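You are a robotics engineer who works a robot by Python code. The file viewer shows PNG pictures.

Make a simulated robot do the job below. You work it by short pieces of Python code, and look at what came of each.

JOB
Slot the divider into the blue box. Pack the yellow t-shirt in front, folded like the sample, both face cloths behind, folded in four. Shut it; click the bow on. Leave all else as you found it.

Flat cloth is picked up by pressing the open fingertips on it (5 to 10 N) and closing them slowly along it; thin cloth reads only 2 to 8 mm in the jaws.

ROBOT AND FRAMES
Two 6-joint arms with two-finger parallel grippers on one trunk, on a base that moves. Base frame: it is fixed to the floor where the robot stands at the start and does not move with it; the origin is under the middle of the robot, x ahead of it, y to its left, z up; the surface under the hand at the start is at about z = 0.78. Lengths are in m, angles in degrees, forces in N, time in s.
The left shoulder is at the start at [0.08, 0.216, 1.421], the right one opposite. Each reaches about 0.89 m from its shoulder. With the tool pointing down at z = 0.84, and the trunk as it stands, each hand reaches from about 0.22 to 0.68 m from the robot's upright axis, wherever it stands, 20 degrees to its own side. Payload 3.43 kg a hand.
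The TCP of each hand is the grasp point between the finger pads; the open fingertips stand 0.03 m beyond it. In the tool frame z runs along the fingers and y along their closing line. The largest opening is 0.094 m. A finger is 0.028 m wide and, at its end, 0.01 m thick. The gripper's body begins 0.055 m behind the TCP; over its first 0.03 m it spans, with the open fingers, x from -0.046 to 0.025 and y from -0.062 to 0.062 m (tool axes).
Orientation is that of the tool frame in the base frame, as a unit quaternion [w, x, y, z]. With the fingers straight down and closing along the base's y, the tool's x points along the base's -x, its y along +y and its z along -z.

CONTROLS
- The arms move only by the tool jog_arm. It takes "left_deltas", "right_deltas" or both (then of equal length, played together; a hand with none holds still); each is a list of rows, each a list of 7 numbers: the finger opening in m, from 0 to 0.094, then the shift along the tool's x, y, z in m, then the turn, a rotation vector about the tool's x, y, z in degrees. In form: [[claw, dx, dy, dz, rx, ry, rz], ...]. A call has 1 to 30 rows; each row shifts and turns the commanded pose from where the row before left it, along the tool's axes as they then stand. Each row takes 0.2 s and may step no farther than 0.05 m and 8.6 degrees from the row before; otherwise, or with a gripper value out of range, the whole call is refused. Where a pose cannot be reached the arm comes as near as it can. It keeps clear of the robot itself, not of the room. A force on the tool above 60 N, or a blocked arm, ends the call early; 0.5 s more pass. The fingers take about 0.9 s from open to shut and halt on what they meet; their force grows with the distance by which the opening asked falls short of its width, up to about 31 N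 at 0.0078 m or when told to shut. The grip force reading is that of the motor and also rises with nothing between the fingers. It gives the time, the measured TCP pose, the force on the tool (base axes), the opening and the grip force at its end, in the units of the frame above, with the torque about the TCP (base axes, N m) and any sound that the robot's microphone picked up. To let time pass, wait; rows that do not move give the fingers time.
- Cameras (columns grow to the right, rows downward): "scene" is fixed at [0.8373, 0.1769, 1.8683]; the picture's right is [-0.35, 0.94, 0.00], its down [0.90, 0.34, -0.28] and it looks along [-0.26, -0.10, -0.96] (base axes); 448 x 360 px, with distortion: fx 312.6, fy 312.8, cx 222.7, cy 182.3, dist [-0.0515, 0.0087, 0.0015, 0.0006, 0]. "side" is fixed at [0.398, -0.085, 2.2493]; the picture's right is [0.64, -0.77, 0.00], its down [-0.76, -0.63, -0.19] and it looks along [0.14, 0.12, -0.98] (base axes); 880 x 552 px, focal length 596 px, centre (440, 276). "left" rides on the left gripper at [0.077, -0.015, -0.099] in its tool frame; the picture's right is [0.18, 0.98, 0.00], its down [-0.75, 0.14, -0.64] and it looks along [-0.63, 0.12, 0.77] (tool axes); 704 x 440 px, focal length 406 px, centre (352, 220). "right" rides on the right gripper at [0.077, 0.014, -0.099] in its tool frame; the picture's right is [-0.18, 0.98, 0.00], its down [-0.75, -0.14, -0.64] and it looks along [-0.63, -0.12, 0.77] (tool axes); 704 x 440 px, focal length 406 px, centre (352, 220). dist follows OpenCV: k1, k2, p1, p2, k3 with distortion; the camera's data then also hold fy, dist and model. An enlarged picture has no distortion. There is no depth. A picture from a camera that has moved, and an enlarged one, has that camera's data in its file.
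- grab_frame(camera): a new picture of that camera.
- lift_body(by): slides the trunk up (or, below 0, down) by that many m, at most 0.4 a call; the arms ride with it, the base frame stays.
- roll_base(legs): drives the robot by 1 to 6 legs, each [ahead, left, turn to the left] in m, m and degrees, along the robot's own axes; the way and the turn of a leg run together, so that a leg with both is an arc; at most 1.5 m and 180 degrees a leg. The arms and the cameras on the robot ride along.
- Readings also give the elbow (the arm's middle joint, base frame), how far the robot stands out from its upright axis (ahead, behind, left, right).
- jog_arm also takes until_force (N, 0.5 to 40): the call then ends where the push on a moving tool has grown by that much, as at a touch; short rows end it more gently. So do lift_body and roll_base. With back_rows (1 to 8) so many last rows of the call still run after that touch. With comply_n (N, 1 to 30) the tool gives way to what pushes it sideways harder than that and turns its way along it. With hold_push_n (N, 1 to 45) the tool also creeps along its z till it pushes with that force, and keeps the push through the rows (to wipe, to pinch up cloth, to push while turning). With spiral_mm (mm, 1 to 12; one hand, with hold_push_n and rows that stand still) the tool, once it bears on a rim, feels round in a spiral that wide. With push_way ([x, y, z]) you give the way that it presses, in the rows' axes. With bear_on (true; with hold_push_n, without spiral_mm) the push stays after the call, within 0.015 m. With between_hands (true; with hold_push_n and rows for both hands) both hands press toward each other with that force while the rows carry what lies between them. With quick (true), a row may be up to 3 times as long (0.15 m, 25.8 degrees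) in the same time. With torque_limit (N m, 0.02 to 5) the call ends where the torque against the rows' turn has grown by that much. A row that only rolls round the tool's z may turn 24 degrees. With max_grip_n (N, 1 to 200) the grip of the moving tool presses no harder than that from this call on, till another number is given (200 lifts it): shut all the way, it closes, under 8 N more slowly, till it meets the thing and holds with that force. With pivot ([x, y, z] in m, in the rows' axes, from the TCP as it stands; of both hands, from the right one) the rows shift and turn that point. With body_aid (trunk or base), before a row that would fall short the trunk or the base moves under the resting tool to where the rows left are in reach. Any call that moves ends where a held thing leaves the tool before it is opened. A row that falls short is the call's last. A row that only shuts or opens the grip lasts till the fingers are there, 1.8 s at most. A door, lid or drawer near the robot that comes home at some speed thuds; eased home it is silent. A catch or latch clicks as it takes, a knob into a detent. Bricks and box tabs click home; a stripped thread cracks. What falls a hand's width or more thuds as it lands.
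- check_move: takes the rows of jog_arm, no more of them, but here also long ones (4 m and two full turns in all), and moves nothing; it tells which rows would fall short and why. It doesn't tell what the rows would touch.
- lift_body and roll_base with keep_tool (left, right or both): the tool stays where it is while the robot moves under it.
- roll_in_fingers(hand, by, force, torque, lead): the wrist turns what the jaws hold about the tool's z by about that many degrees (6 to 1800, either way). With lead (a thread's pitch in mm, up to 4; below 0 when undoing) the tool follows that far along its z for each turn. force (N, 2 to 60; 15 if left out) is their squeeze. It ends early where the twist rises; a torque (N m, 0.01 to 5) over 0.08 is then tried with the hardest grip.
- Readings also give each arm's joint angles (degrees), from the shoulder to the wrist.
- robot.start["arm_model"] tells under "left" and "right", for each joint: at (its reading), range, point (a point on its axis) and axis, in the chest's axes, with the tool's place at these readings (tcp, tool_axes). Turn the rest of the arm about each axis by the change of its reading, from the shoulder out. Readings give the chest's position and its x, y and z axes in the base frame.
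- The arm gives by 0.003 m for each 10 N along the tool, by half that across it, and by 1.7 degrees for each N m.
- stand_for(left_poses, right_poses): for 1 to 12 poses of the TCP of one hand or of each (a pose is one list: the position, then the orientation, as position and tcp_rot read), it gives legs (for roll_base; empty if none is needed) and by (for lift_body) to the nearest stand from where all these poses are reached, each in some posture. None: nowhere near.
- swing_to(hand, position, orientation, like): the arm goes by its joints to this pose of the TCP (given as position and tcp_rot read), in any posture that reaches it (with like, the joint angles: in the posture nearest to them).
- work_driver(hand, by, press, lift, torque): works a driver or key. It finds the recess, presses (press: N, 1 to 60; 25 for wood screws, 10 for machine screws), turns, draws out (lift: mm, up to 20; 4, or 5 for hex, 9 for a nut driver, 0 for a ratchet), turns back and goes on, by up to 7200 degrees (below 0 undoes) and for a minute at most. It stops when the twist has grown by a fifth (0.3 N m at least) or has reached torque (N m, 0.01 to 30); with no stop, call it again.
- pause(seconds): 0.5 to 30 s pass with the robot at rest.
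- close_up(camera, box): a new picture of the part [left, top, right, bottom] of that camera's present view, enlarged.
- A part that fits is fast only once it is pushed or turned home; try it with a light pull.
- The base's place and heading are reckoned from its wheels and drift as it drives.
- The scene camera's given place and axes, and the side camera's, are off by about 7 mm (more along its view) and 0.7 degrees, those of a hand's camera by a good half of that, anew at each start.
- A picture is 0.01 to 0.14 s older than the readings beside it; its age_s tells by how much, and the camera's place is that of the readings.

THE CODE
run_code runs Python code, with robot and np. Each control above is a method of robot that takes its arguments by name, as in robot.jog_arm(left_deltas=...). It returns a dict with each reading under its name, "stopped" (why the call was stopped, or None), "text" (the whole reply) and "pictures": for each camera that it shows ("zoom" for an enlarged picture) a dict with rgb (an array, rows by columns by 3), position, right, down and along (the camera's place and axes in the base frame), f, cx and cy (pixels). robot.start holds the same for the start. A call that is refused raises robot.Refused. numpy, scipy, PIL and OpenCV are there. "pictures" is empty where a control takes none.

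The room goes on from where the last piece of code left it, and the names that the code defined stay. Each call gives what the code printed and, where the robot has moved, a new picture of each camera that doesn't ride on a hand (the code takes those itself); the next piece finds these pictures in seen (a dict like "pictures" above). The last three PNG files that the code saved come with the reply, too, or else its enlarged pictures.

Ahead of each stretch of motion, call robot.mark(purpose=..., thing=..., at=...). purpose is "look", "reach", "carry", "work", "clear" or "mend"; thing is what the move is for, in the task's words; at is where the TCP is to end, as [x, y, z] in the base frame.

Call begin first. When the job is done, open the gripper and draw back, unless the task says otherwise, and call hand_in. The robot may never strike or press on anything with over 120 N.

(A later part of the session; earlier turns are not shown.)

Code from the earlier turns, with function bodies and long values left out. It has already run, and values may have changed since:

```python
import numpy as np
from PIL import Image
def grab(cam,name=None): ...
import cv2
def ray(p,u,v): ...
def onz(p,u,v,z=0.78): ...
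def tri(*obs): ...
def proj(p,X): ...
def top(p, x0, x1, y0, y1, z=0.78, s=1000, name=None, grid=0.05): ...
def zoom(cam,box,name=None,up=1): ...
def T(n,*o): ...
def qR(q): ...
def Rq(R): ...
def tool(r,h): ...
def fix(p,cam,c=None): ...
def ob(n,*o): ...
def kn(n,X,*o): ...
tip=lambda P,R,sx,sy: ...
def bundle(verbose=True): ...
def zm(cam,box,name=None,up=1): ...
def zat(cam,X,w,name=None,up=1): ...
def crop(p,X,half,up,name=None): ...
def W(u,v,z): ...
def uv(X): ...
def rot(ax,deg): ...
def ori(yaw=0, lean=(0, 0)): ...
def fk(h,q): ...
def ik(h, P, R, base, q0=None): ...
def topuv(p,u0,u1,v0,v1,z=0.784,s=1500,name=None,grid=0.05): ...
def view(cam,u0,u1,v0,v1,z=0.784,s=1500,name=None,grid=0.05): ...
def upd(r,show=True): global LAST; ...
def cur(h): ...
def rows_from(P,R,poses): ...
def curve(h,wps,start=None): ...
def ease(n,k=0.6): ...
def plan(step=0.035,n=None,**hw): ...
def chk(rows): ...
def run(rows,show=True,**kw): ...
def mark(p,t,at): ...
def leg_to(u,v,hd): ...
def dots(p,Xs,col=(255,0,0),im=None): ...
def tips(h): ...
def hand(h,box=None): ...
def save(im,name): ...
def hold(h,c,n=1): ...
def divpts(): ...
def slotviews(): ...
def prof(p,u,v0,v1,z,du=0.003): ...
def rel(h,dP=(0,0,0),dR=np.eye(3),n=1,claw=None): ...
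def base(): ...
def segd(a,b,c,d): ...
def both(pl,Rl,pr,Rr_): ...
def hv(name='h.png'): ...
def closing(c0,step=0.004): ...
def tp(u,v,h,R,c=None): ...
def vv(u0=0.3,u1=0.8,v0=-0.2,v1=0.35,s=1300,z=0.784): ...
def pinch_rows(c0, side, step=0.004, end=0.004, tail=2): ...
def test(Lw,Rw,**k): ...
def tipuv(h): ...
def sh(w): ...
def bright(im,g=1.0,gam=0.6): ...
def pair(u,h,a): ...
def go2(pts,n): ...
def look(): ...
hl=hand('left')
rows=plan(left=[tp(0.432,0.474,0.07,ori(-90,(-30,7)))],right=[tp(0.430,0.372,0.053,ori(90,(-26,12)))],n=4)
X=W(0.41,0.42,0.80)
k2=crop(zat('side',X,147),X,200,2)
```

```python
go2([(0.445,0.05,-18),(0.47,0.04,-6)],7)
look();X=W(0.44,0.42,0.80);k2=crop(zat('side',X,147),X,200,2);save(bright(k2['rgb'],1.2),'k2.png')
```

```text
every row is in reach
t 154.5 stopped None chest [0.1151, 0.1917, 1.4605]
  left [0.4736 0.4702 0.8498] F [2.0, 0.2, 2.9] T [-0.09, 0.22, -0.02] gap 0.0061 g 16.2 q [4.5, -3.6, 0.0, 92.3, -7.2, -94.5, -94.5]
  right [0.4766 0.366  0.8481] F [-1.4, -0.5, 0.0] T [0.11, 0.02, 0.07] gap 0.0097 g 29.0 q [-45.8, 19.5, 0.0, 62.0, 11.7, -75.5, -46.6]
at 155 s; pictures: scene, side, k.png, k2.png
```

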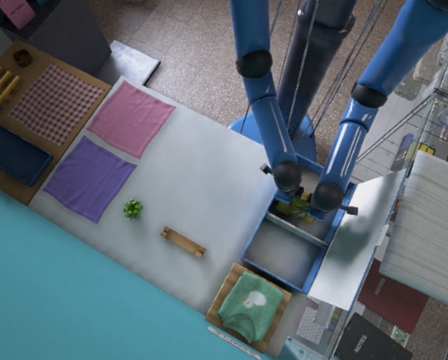

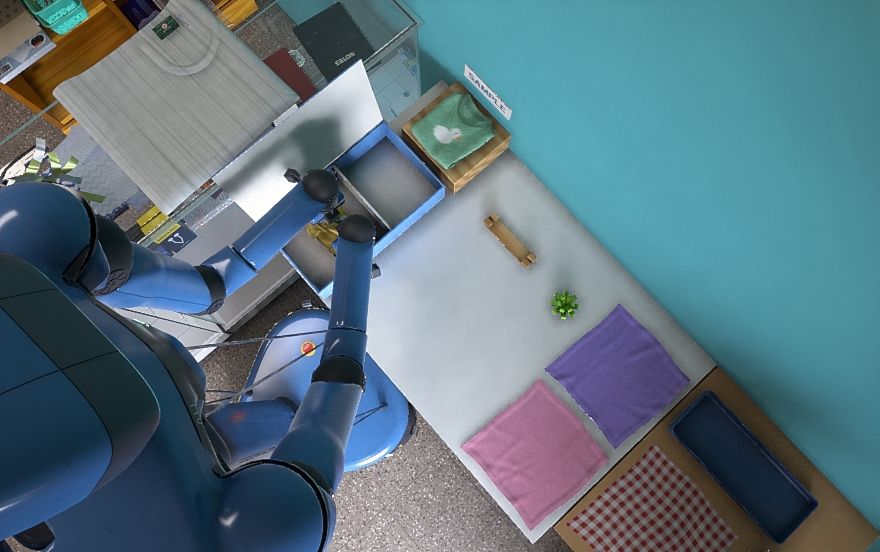

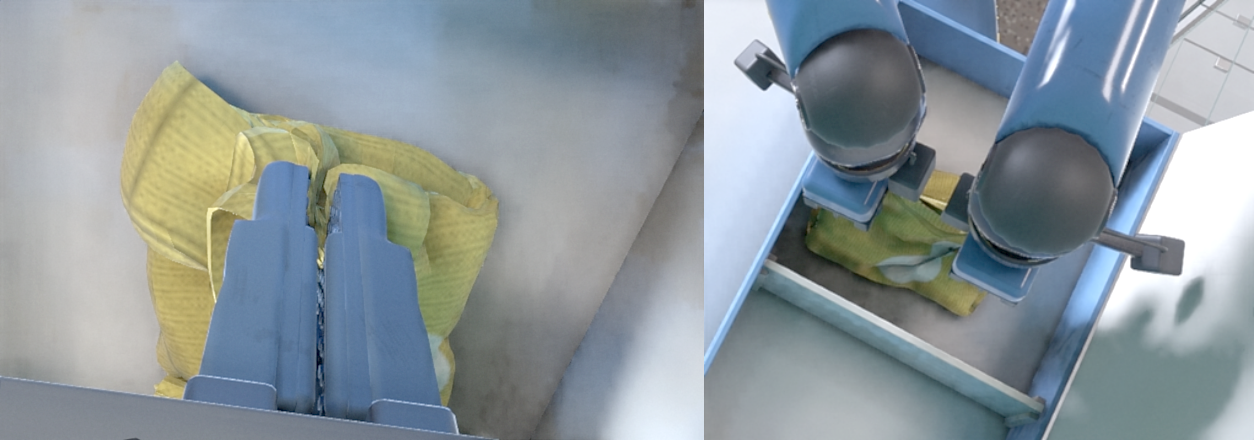

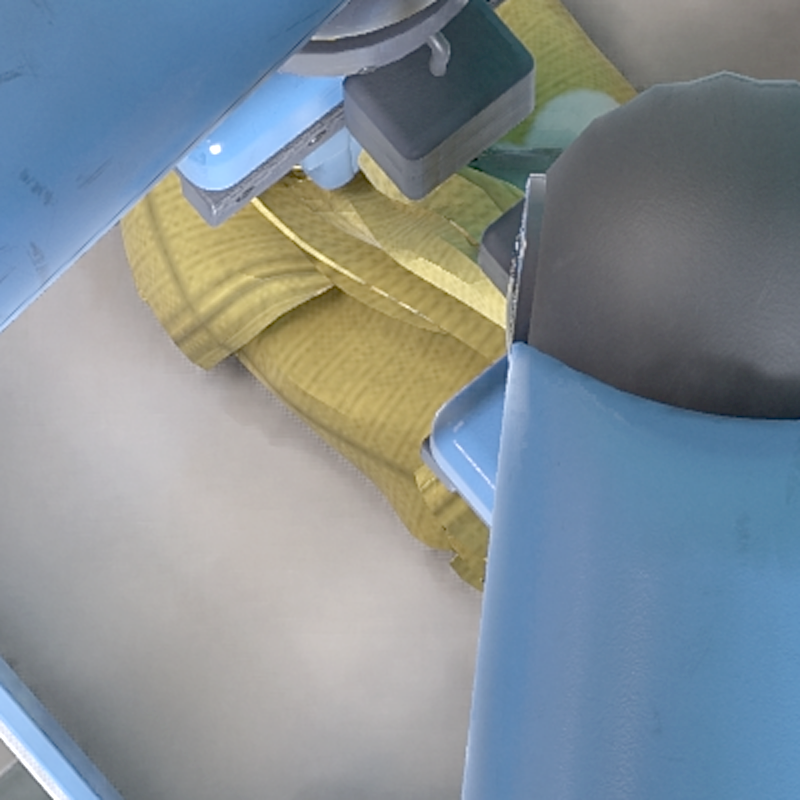

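```python
go2([(0.464,0.029,-6),(0.436,0.023,-3)],7)
look();hl=hand('left')
for q in ((235,160),(512,152)): print(q,uv(onz(hl,*q,0.795)))
save(bright(np.hstack([view('side',0.32,0.6,0.3,0.57,z=0.797,s=2400),view('scene',0.32,0.6,0.3,0.57,z=0.797,s=2400)]),1.2),'v.png')
```

```text
every row is in reach
t 156.6 stopped None chest [0.1151, 0.1912, 1.4606]
  left [0.4392 0.4703 0.8343] F [4.8, -0.5, 3.8] T [0.13, 0.28, 0.03] gap 0.0061 g 16.2 q [5.0, -10.5, 0.0, 96.4, -7.3, -88.0, -94.6]
  right [0.4439 0.3658 0.8313] F [3.3, -0.5, 3.6] T [0.12, 0.22, 0.12] gap 0.0097 g 29.3 q [-50.0, 15.1, 0.0, 65.5, 8.7, -72.4, -42.2]
(235, 160) [0.397  0.4575 0.795 ]
(512, 152) [0.503  0.4819 0.795 ]
at 157 s; pictures: scene, side, k.png, v.png
```

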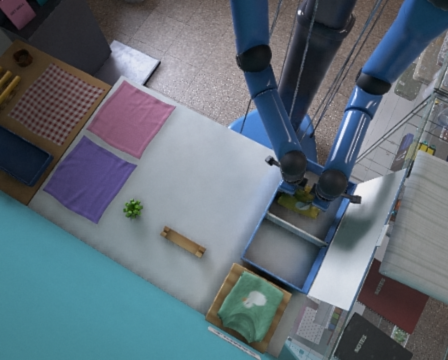

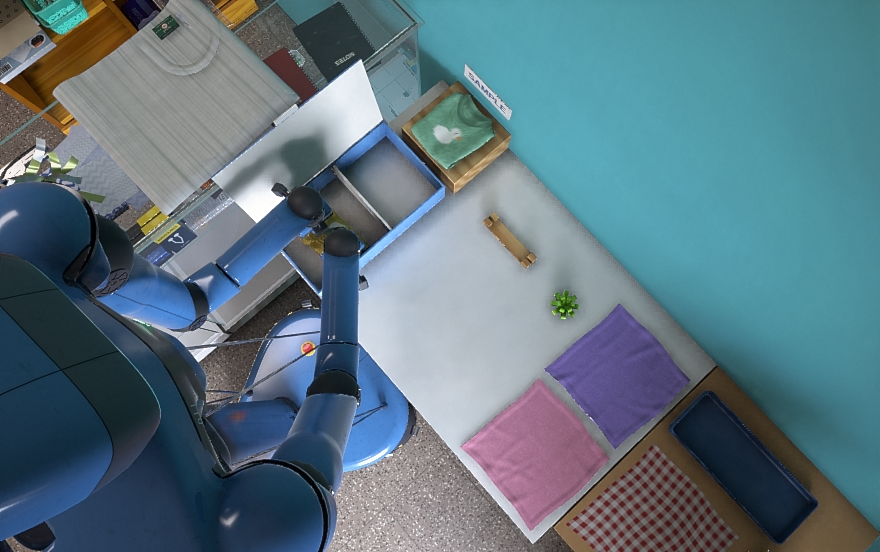

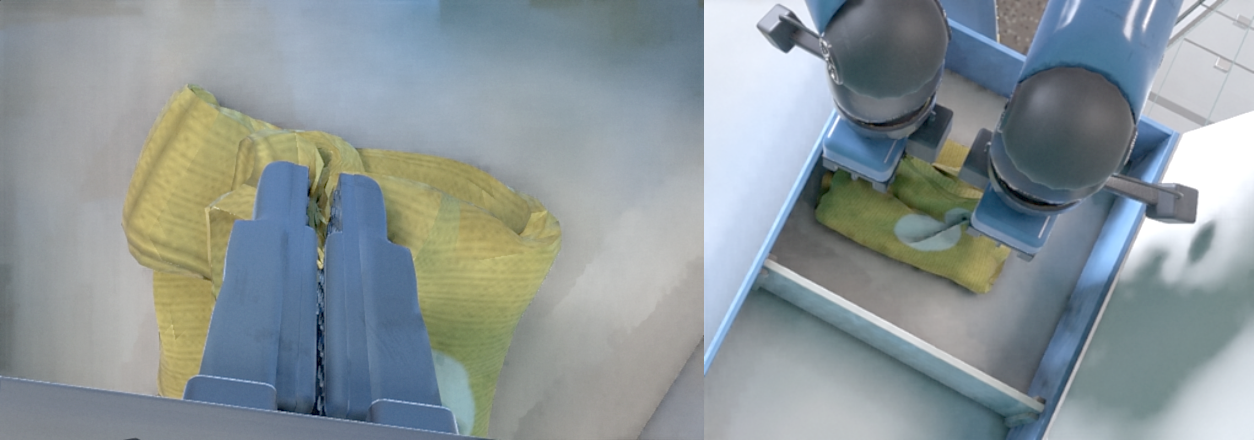

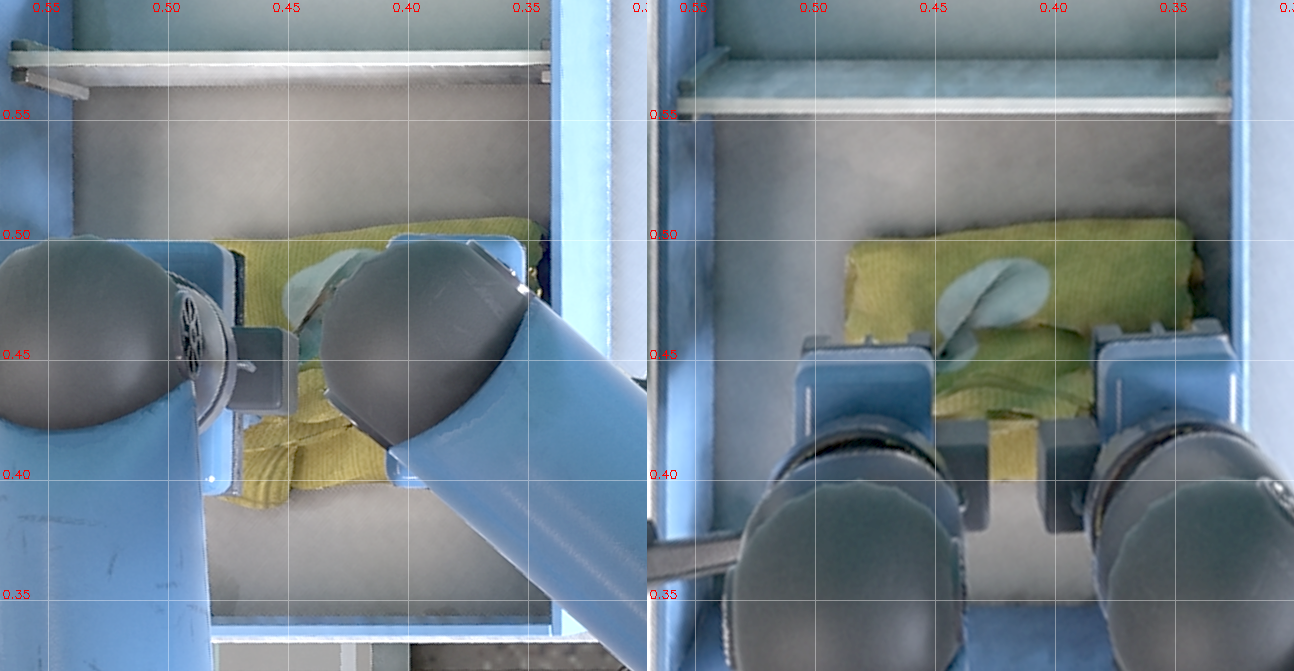

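```python
go2([(0.428,0.058,-18),(0.405,0.064,-22),(0.388,0.061,-24)],9)
look();Image.open('k.png').save('k0.png')
go2([(0.408,0.05,-17),(0.434,0.038,-6),(0.442,0.031,-3)],8)
look();X=W(0.42,0.42,0.80);k2=crop(zat('side',X,147),X,200,2);save(bright(k2['rgb'],1.2),'k2.png')
```

```text
every row is in reach
t 159.1 stopped None chest [0.1155, 0.1918, 1.4605]
  left [0.3982 0.4708 0.8662] F [2.1, 2.1, 2.3] T [-0.15, 0.02, -0.06] gap 0.005 g 30.9 q [4.6, -5.9, 0.0, 94.6, -9.5, -112.0, -96.3]
  right [0.4046 0.366  0.865 ] F [1.3, -1.0, 0.1] T [0.24, 0.24, 0.07] gap 0.0094 g 28.6 q [-46.8, 18.5, 0.0, 64.1, 24.3, -89.5, -44.9]
every row is in reach
t 161.2 stopped None chest [0.1148, 0.1917, 1.4606]
  left [0.4432 0.4698 0.8417] F [1.8, 1.1, 1.3] T [-0.15, 0.23, 0.15] gap 0.005 g 30.6 q [5.0, -10.0, 0.0, 97.3, -7.0, -89.6, -94.8]
  right [0.4478 0.3657 0.8394] F [-1.9, -0.1, 1.3] T [0.04, 0.24, 0.18] gap 0.0094 g 28.0 q [-49.5, 14.9, 0.0, 67.2, 8.8, -73.6, -42.5]
at 161 s; pictures: scene, side, k0.png, k.png, k2.png
```

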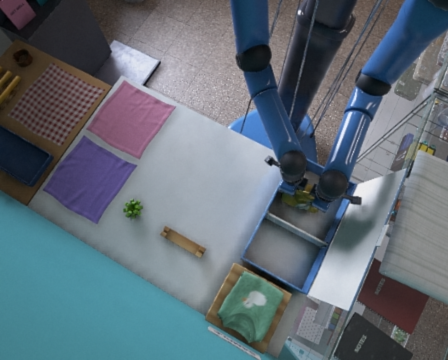

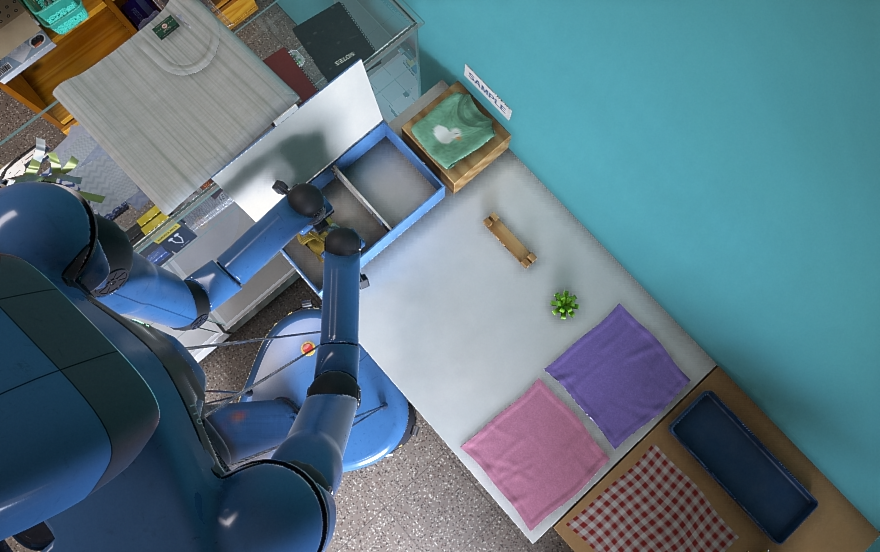

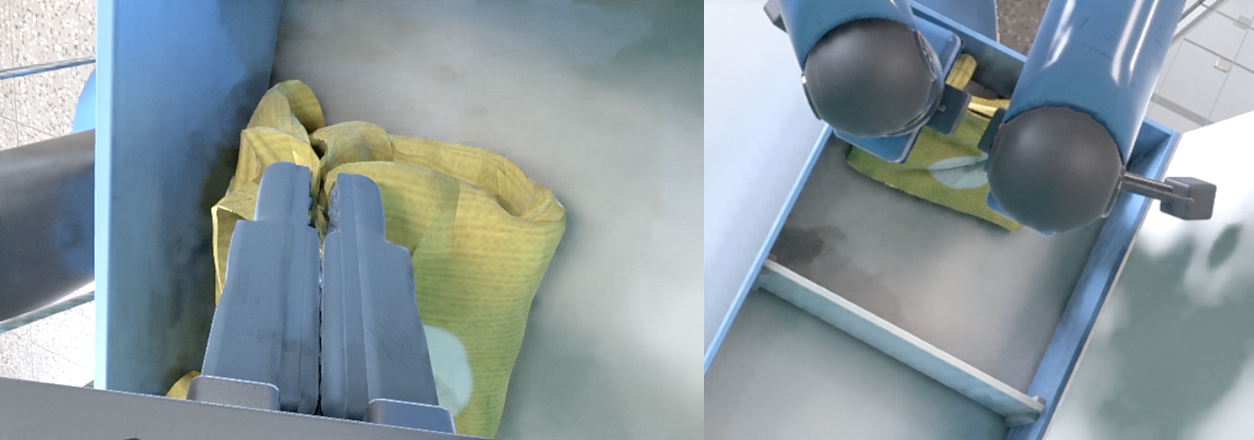

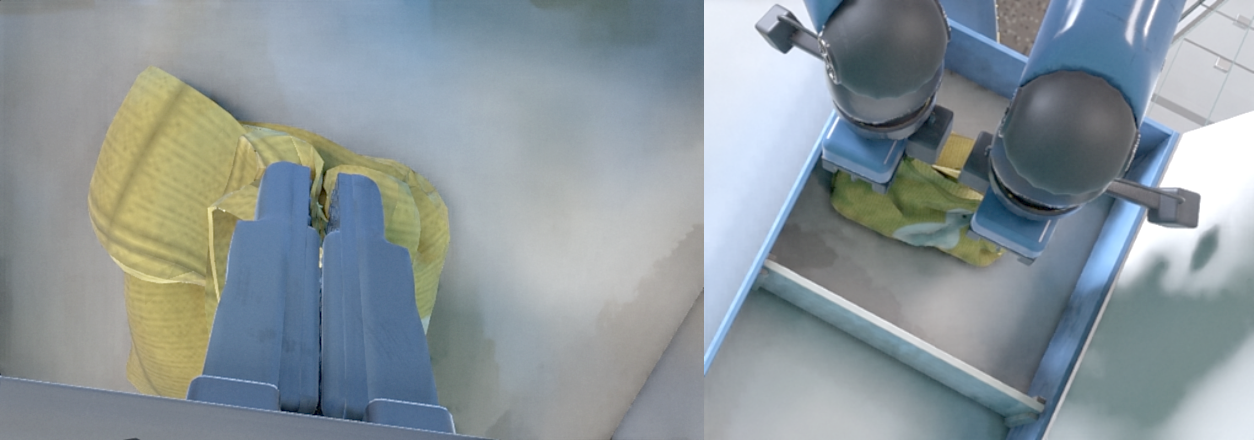

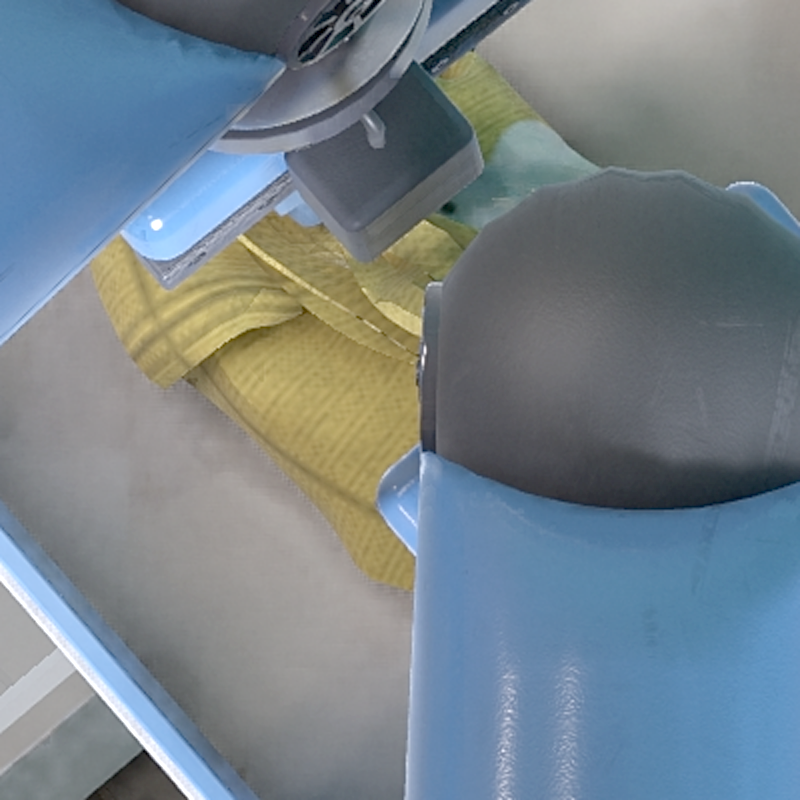

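```python
go2([(0.432,0.058,-10),(0.41,0.068,-14),(0.386,0.056,-14)],9)
look();save(bright(np.hstack([view('side',0.32,0.6,0.3,0.57,z=0.797,s=2400),view('scene',0.32,0.6,0.3,0.57,z=0.797,s=2400)]),1.2),'v.png')
```

```text
every row is in reach
t 163.5 stopped None chest [0.1154, 0.1916, 1.4605]
  left [0.3942 0.4702 0.8641] F [0.4, 0.6, 0.3] T [0.01, -0.11, 0.13] gap 0.005 g 31.6 q [5.2, -11.9, 0.0, 102.0, -8.3, -103.4, -95.9]
  right [0.3983 0.3658 0.8617] F [1.9, -1.0, 1.1] T [0.05, 0.17, 0.07] gap 0.0094 g 27.8 q [-50.6, 13.1, 0.0, 73.1, 16.9, -84.8, -40.9]
at 164 s; pictures: scene, side, k.png, v.png
```

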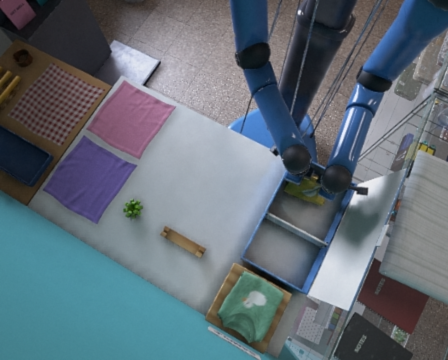

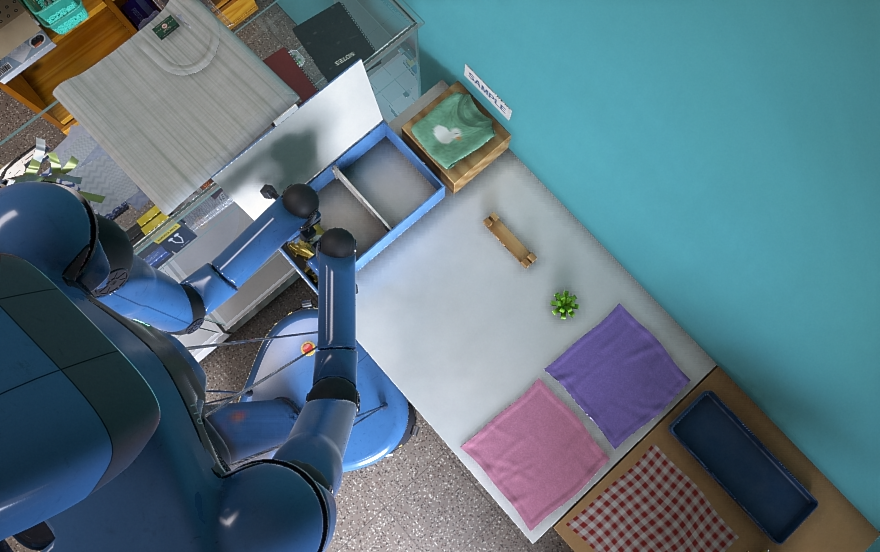

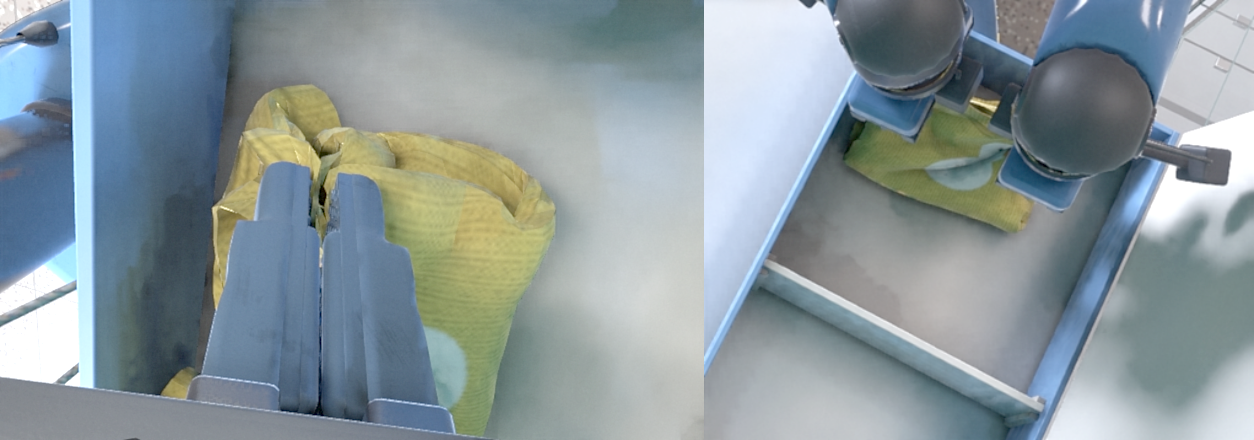

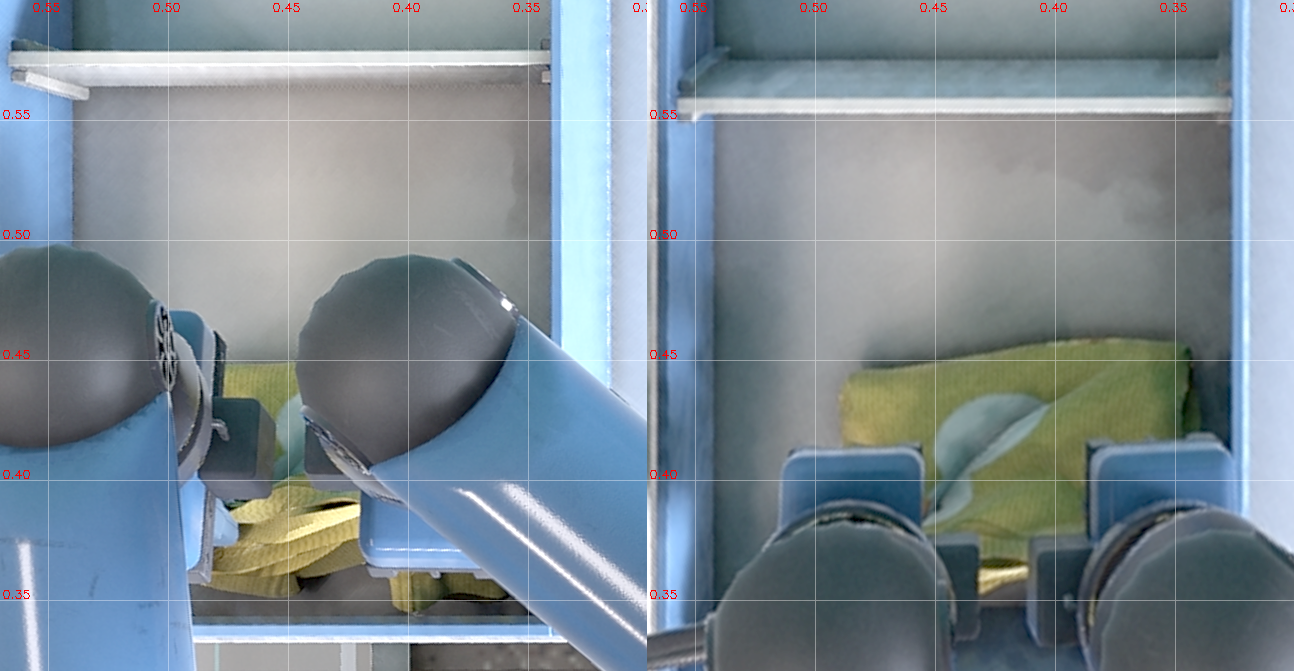

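```python
ps=pair(0.397,0.040,-6)
rows=plan(left=[ps[0]],right=[ps[1]],n=3);rows['left']+=hold('left',0.03,1);rows['right']+=hold('right',0.034,1);run(rows,show=False)
mark('clear','yellow t-shirt',W(0.42,0.43,0.93))
Lw=[tp(0.397,0.472,0.075,ori(-90,(-2,6)),0.03),tp(0.405,0.455,0.115,ori(-85,(0,3)),0.04),tp(0.42,0.43,0.125,ori(-45),0.07),tp(0.432,0.418,0.10,ori(0),0.09)]
Rw=[tp(0.403,0.368,0.075,ori(90,(0,11)),0.034),tp(0.41,0.34,0.125,ori(90,(0,10)),0.034),tp(0.44,0.22,0.135,ori(80,(0,4)),0.034),tp(0.46,0.12,0.12,ori(70),0.034)]
r1=plan(left=Lw[:2],right=Rw[:2],n=5);chk(r1);run(r1,show=False)
r2=plan(left=[tp(0.408,0.45,0.12,ori(-80),0.04)]+Lw[2:],right=Rw[2:],n=13);o=chk(r2)
if 'every row' in o['text']: run(r2)
def bv(z=0.797): save(bright(np.hstack([view('side',0.32,0.6,0.3,0.57,z=z,s=2400),view('scene',0.32,0.6,0.3,0.57,z=z,s=2400)]),1.1,0.75),'v.png')
bv();hl=hand('left');save(bright(hl['rgb'],1.2),'l.png')
```

```text
every row is in reach
every row is in reach
t 173.9 stopped None chest [0.1152, 0.1914, 1.4605]
  left [0.4314 0.4184 0.9101] F [2.9, 0.4, 0.8] T [-0.02, 0.39, 0.09] gap 0.0886 g 0.0 q [-0.5, -14.3, 0.0, 113.7, -0.1, -99.3, 0.8]
  right [0.4606 0.1203 0.9301] F [1.0, 0.2, 0.2] T [-0.15, 0.3, 0.12] gap 0.0342 g 0.1 q [-24.0, -4.9, 0.0, 108.6, -0.1, -103.6, -46.2]
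at 174 s; pictures: scene, side, v.png, l.png
```

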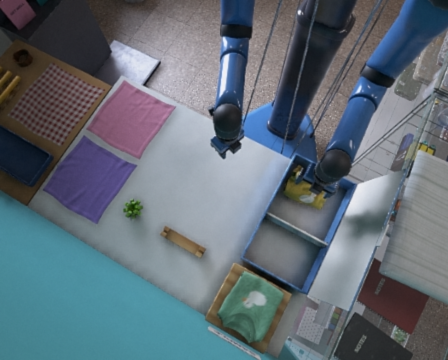

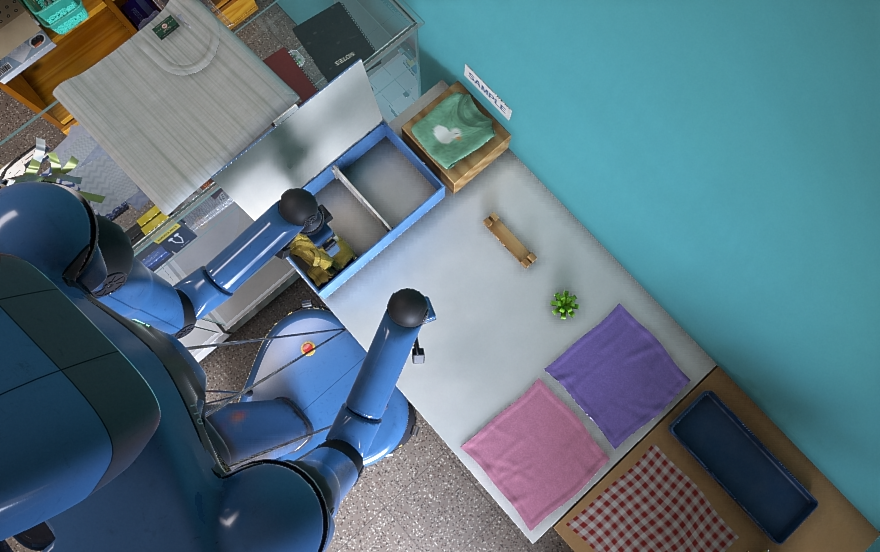

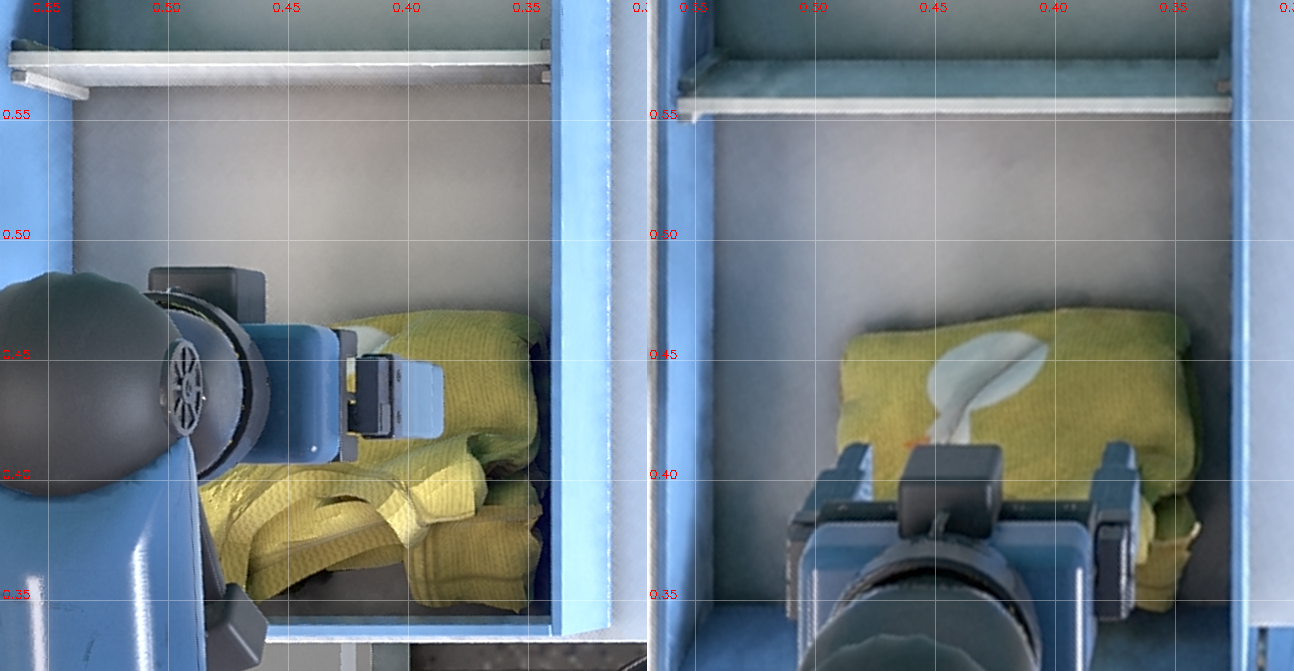

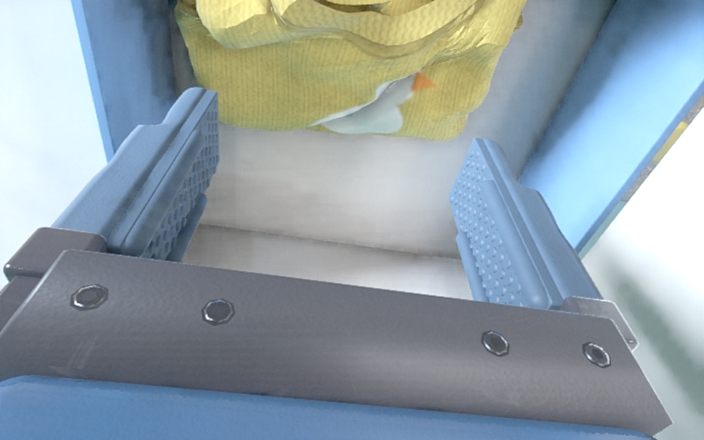

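```python
mark('mend','yellow t-shirt',tp(0.543,0.43,0.016,ori(0))[0])
run(plan(left=[tp(0.448,0.418,0.06,ori(5),0.09),tp(0.450,0.418,0.028,ori(6),0.09)],step=0.02),show=False)
run({'left':hold('left',0.09,5)},hold_push_n=5)
h0=tipuv('left')[2]-0.78;print(h0)
rows=plan(left=[tp(0.50,0.425,h0,ori(3))],n=7);run(rows,hold_push_n=5)
bv();hl=hand('left');save(bright(hl['rgb'],1.2),'l.png')
```

```text
t 176.4 stopped None chest [0.1152, 0.1915, 1.4605]
  left [0.451  0.4175 0.8366] F [1.2, 0.4, 3.7] T [0.01, 0.25, 0.01] gap 0.0886 g 0.2 q [-0.6, -10.7, 0.0, 97.3, 0.0, -86.3, 6.4]
  right [0.4608 0.1204 0.9301] F [0.9, 0.0, 0.3] T [-0.12, 0.28, 0.12] gap 0.0342 g 0.1 q [-24.0, -4.9, 0.0, 108.6, -0.1, -103.6, -46.2]
0.026600599648605838
t 178.2 stopped None chest [0.1156, 0.1915, 1.4605]
  left [0.4997 0.4254 0.8307] F [2.7, 0.2, 1.0] T [-0.1, 0.35, 0.0] gap 0.0886 g 0.0 q [1.0, -2.6, 0.0, 88.2, 0.3, -86.0, 2.3]
  right [0.461  0.1205 0.9301] F [0.8, 0.1, 0.3] T [-0.11, 0.26, 0.12] gap 0.0342 g 0.0 q [-24.0, -4.9, 0.0, 108.6, -0.1, -103.6, -46.2]
at 178 s; pictures: scene, side, v.png, l.png
```

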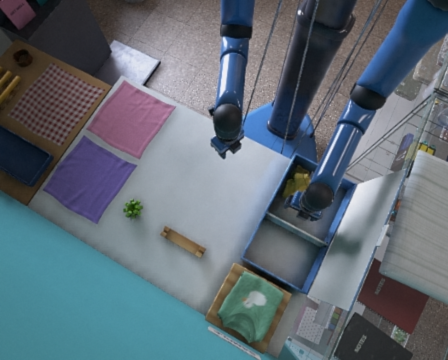

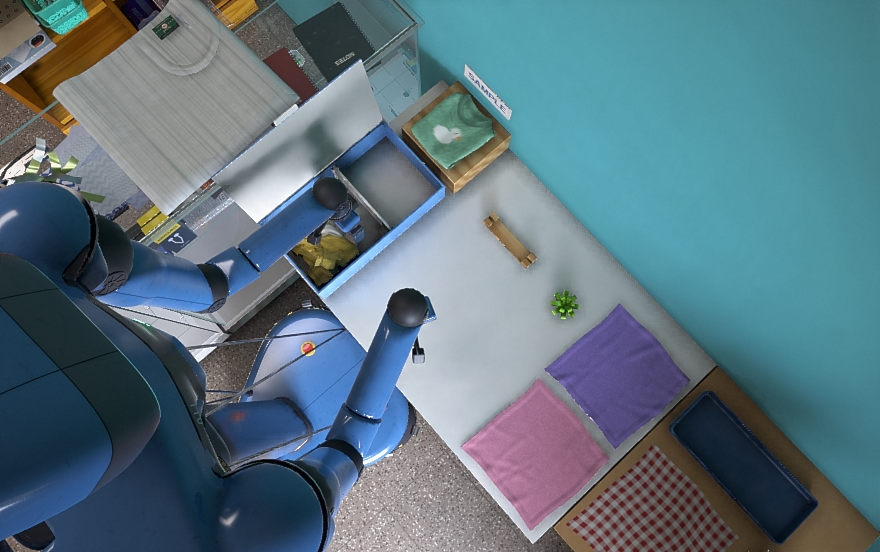

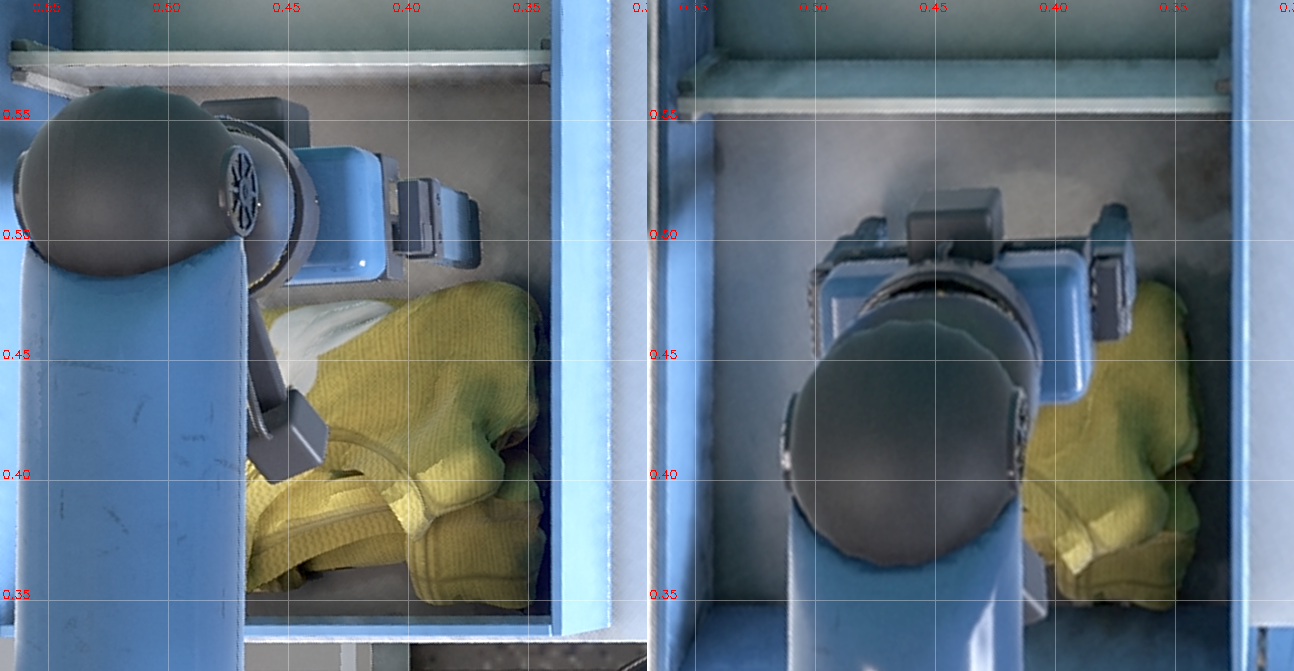

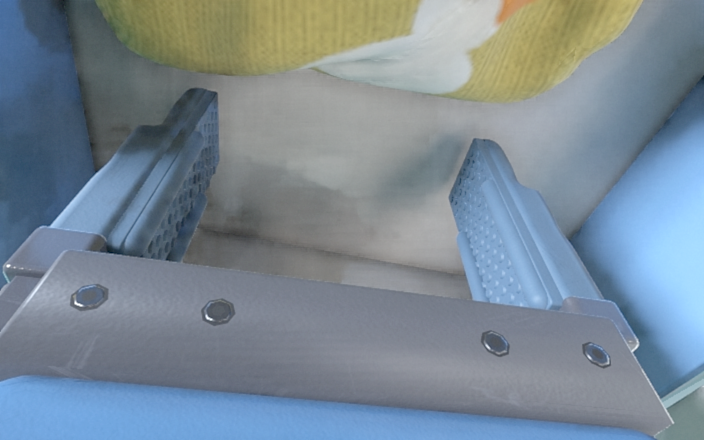

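```python
rows=plan(left=[tp(0.505,0.425,0.07,ori(0),0.08),tp(0.51,0.43,0.125,ori(-25),0.05),tp(0.47,0.465,0.135,ori(-85,(0,5)),0.03)],step=0.03);o=chk(rows);run(rows)
X=W(0.41,0.42,0.80);k2=crop(zat('side',X,147),X,220,2);k3=crop(zat('scene',X,75),X,175,2.5)
hl=hand('left');save(bright(hl['rgb'],1.1,0.75),'l.png')
save(bright(k2['rgb'],1.1,0.75),'k2.png');save(bright(k3['rgb'],1.1,0.7),'k3.png')
```

```text
every row is in reach
t 182.0 stopped None chest [0.1151, 0.1916, 1.4605]
  left [0.4689 0.4623 0.9449] F [3.5, -0.8, 1.2] T [0.26, 0.4, 0.09] gap 0.031 g 0.0 q [4.5, -7.7, 0.0, 113.8, -5.3, -105.6, -90.8]
  right [0.4607 0.1204 0.9302] F [0.9, 0.0, 0.4] T [-0.12, 0.27, 0.13] gap 0.0342 g 0.0 q [-24.0, -4.9, 0.0, 108.6, -0.1, -103.6, -46.2]
at 182 s; pictures: scene, side, l.png, k2.png, k3.png
```

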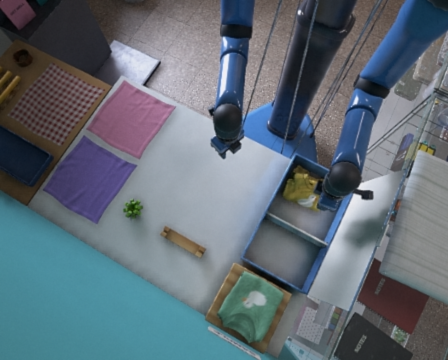

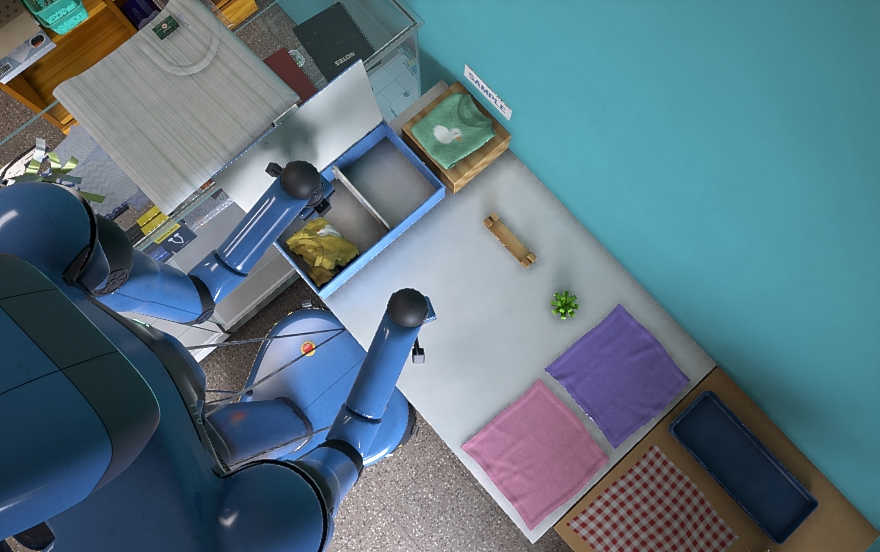

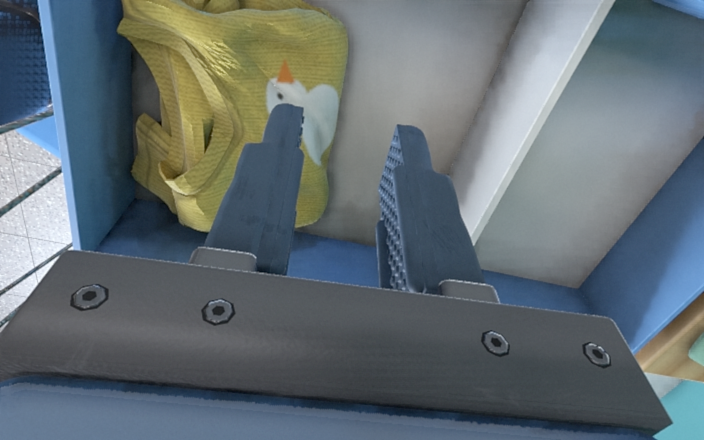

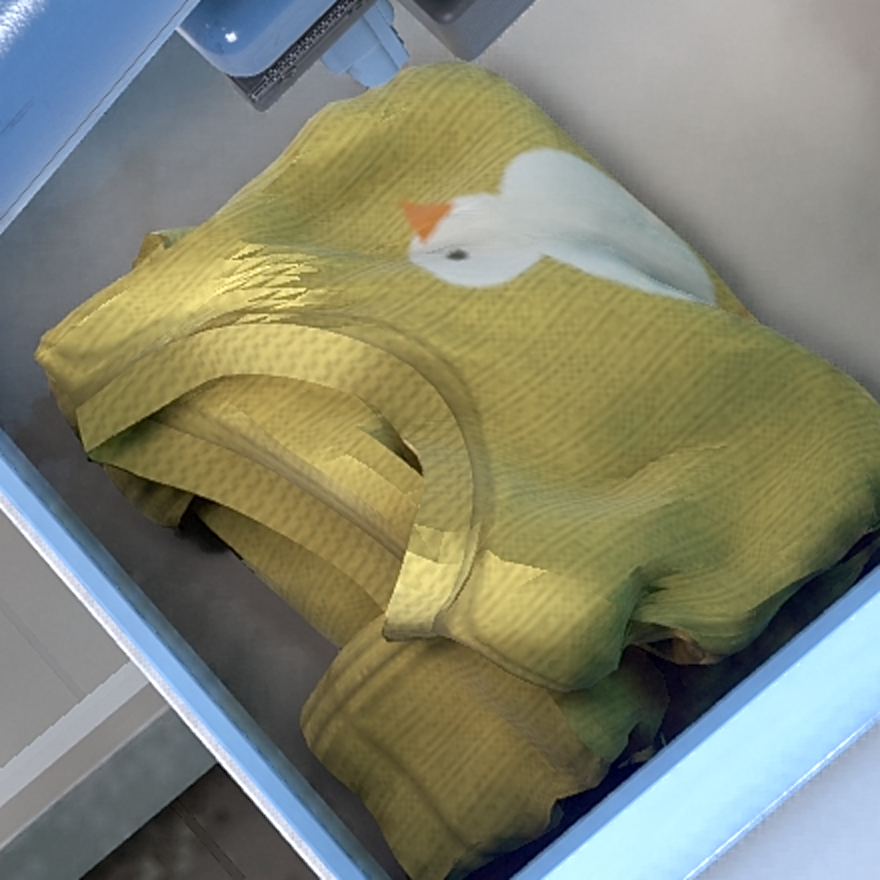

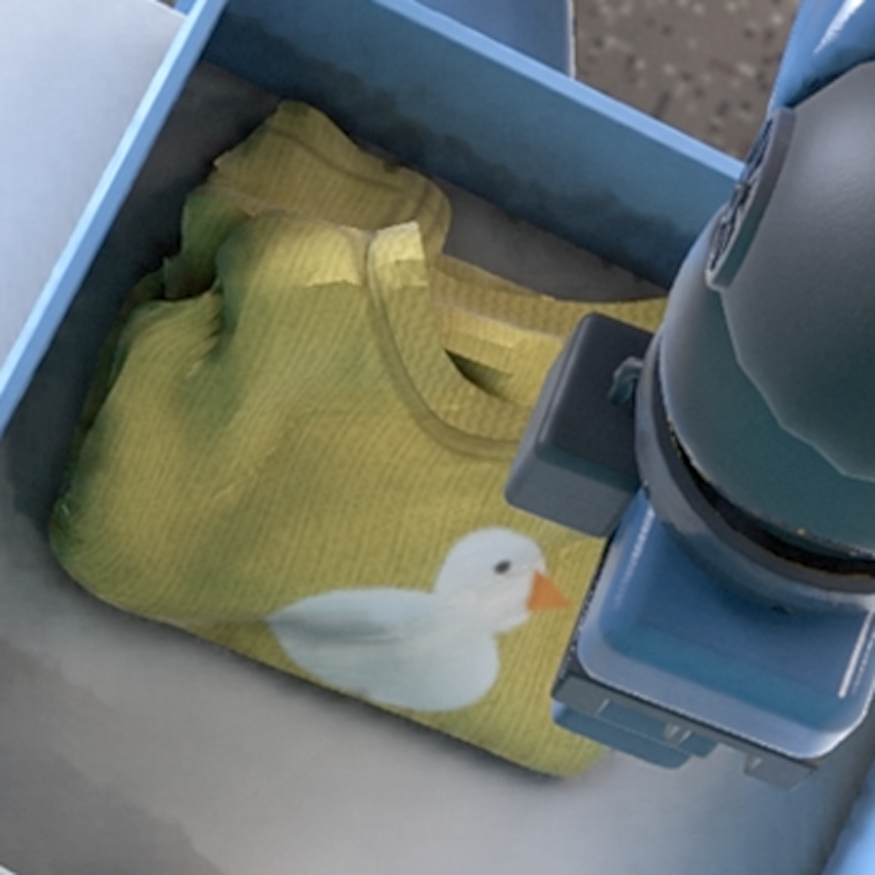

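```python
for n,o in dict(colR=((k2,386,637),(k3,417,223),(hl,159,164)),seamR=((k2,436,628),(k3,371,235)),shR=((k2,575,690),(k3,262,213)),colL=((k2,88,455),(hl,117,27)),
    eye=((k2,458,255),(k3,502,567),(hl,279,95)),beak=((k2,400,202),(k3,570,605),(hl,285,59)),tail=((k2,718,303),(k3,268,619)),neckR=((k2,422,472),(k3,445,350)),hemR=((k2,303,720),(k3,448,205),(hl,140,115)),notch=((k2,640,572),(k3,222,290))).items():
    X,e=tri(*o);print(n,uv(X),np.round(e,4))
for z in (0.80,0.815): print('shL',uv(onz(k2,37,355,z)),'colL',uv(onz(k2,88,455,z)))
k1=hand('left',[90,0,370,240]);save(bright(k1['rgb'],1.1,0.75),'k1.png')
bv(0.812)
```

```text
colR [0.3753 0.3886 0.8285] [0.0013 0.0016 0.0006]
seamR [0.3843 0.3809 0.8333] [0.0003 0.0003]
shR [0.3959 0.3532 0.8399] [0.0031 0.0031]
colL [0.3536 0.4592 0.8224] [0.0006 0.0006]
eye [0.4375 0.4438 0.8157] [0.0005 0.0006 0.0003]
beak [0.4362 0.4627 0.8094] [0.0005 0.0008 0.0009]
tail [0.4719 0.4023 0.8068] [0.0003 0.0003]
neckR [0.4026 0.4075 0.8351] [0.0007 0.0007]
hemR [0.3503 0.3976 0.7885] [0.0008 0.0008 0.0001]
notch [0.4226 0.355  0.8582] [0.0003 0.0003]
shL [0.3589 0.4901 0.8   ] colL [0.3534 0.4665 0.8   ]
shL [0.3594 0.4848 0.815 ] colL [0.3539 0.4614 0.815 ]
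at 182 s; pictures: k1.png, v.png
```

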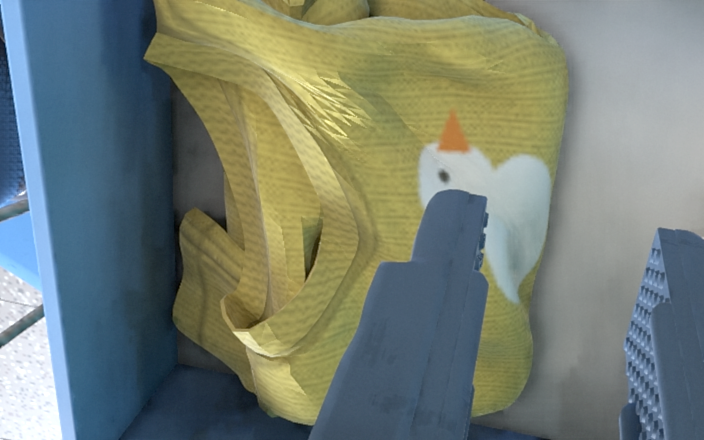

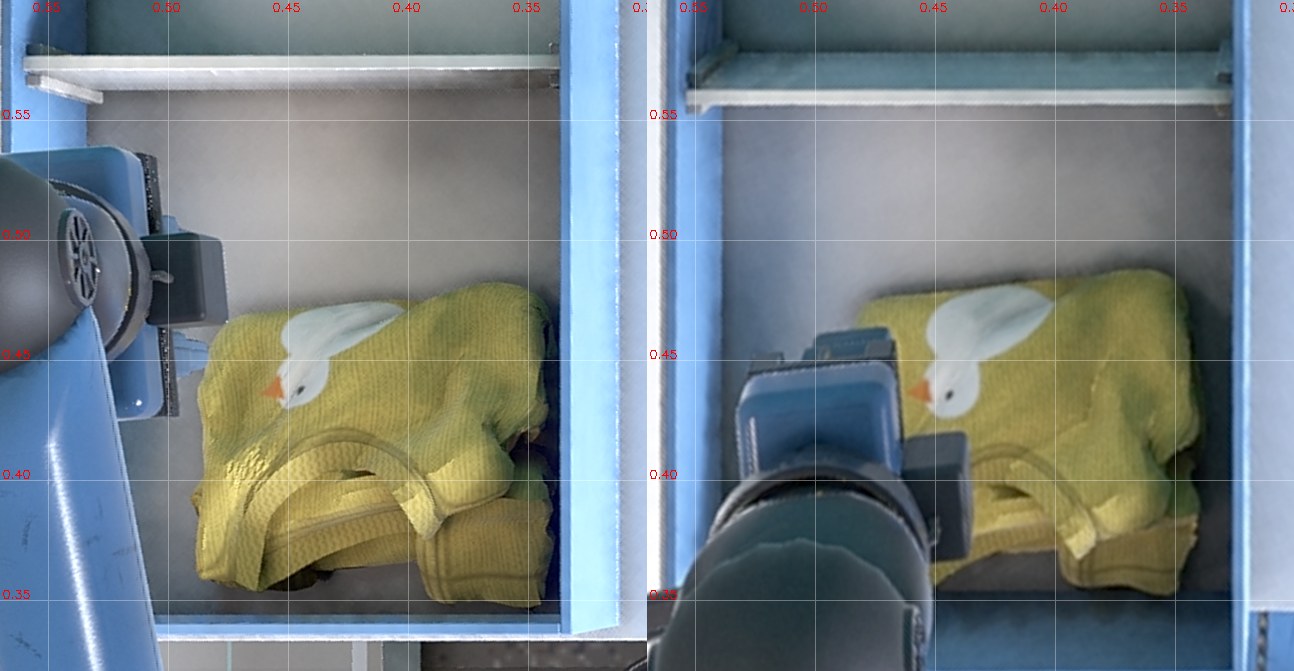

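```python
QL=ori(-90,(-3,7));QR=ori(90,(10,12))
Lw=[tp(0.42,0.472,0.125,ori(-90,(-3,7)),0.03),tp(0.385,0.472,0.10,QL,0.03)]
Rw=[tp(0.43,0.28,0.13,ori(88,(5,9)),0.034),tp(0.402,0.370,0.105,QR,0.034)]
rows=plan(left=Lw,right=Rw,step=0.035);o=chk(rows)
mark('mend','yellow t-shirt',tp(0.384,0.472,0.028,QL)[0])
if 'every row' in o['text']:
    run(rows,show=False)
    rows=plan(left=[tp(0.384,0.472,0.029,QL)],right=[tp(0.401,0.371,0.032,QR)],n=7);o=chk(rows);run(rows)
look();hr=hand('right');save(bright(hr['rgb'],1.2),'r.png')
X=W(0.40,0.42,0.81);k2=crop(zat('side',X,147),X,200,2);save(bright(k2['rgb'],1.2),'k2.png')
```

```text
right hand would fall short: row 8 (row 8: the arm would meet the robot's body; short by 0.019 m and 1.0 degrees; no clear posture reaches the last pose from here; it does with the base 0.0 m ahead and 0.1 to the left; it does with the tool turned by [2.0, 15.0, 3.0] degrees about the base axes; with body_aid the robot looks for a place from which the rows are in reach)
at 182 s; pictures: scene, side, k.png, r.png, k2.png
```

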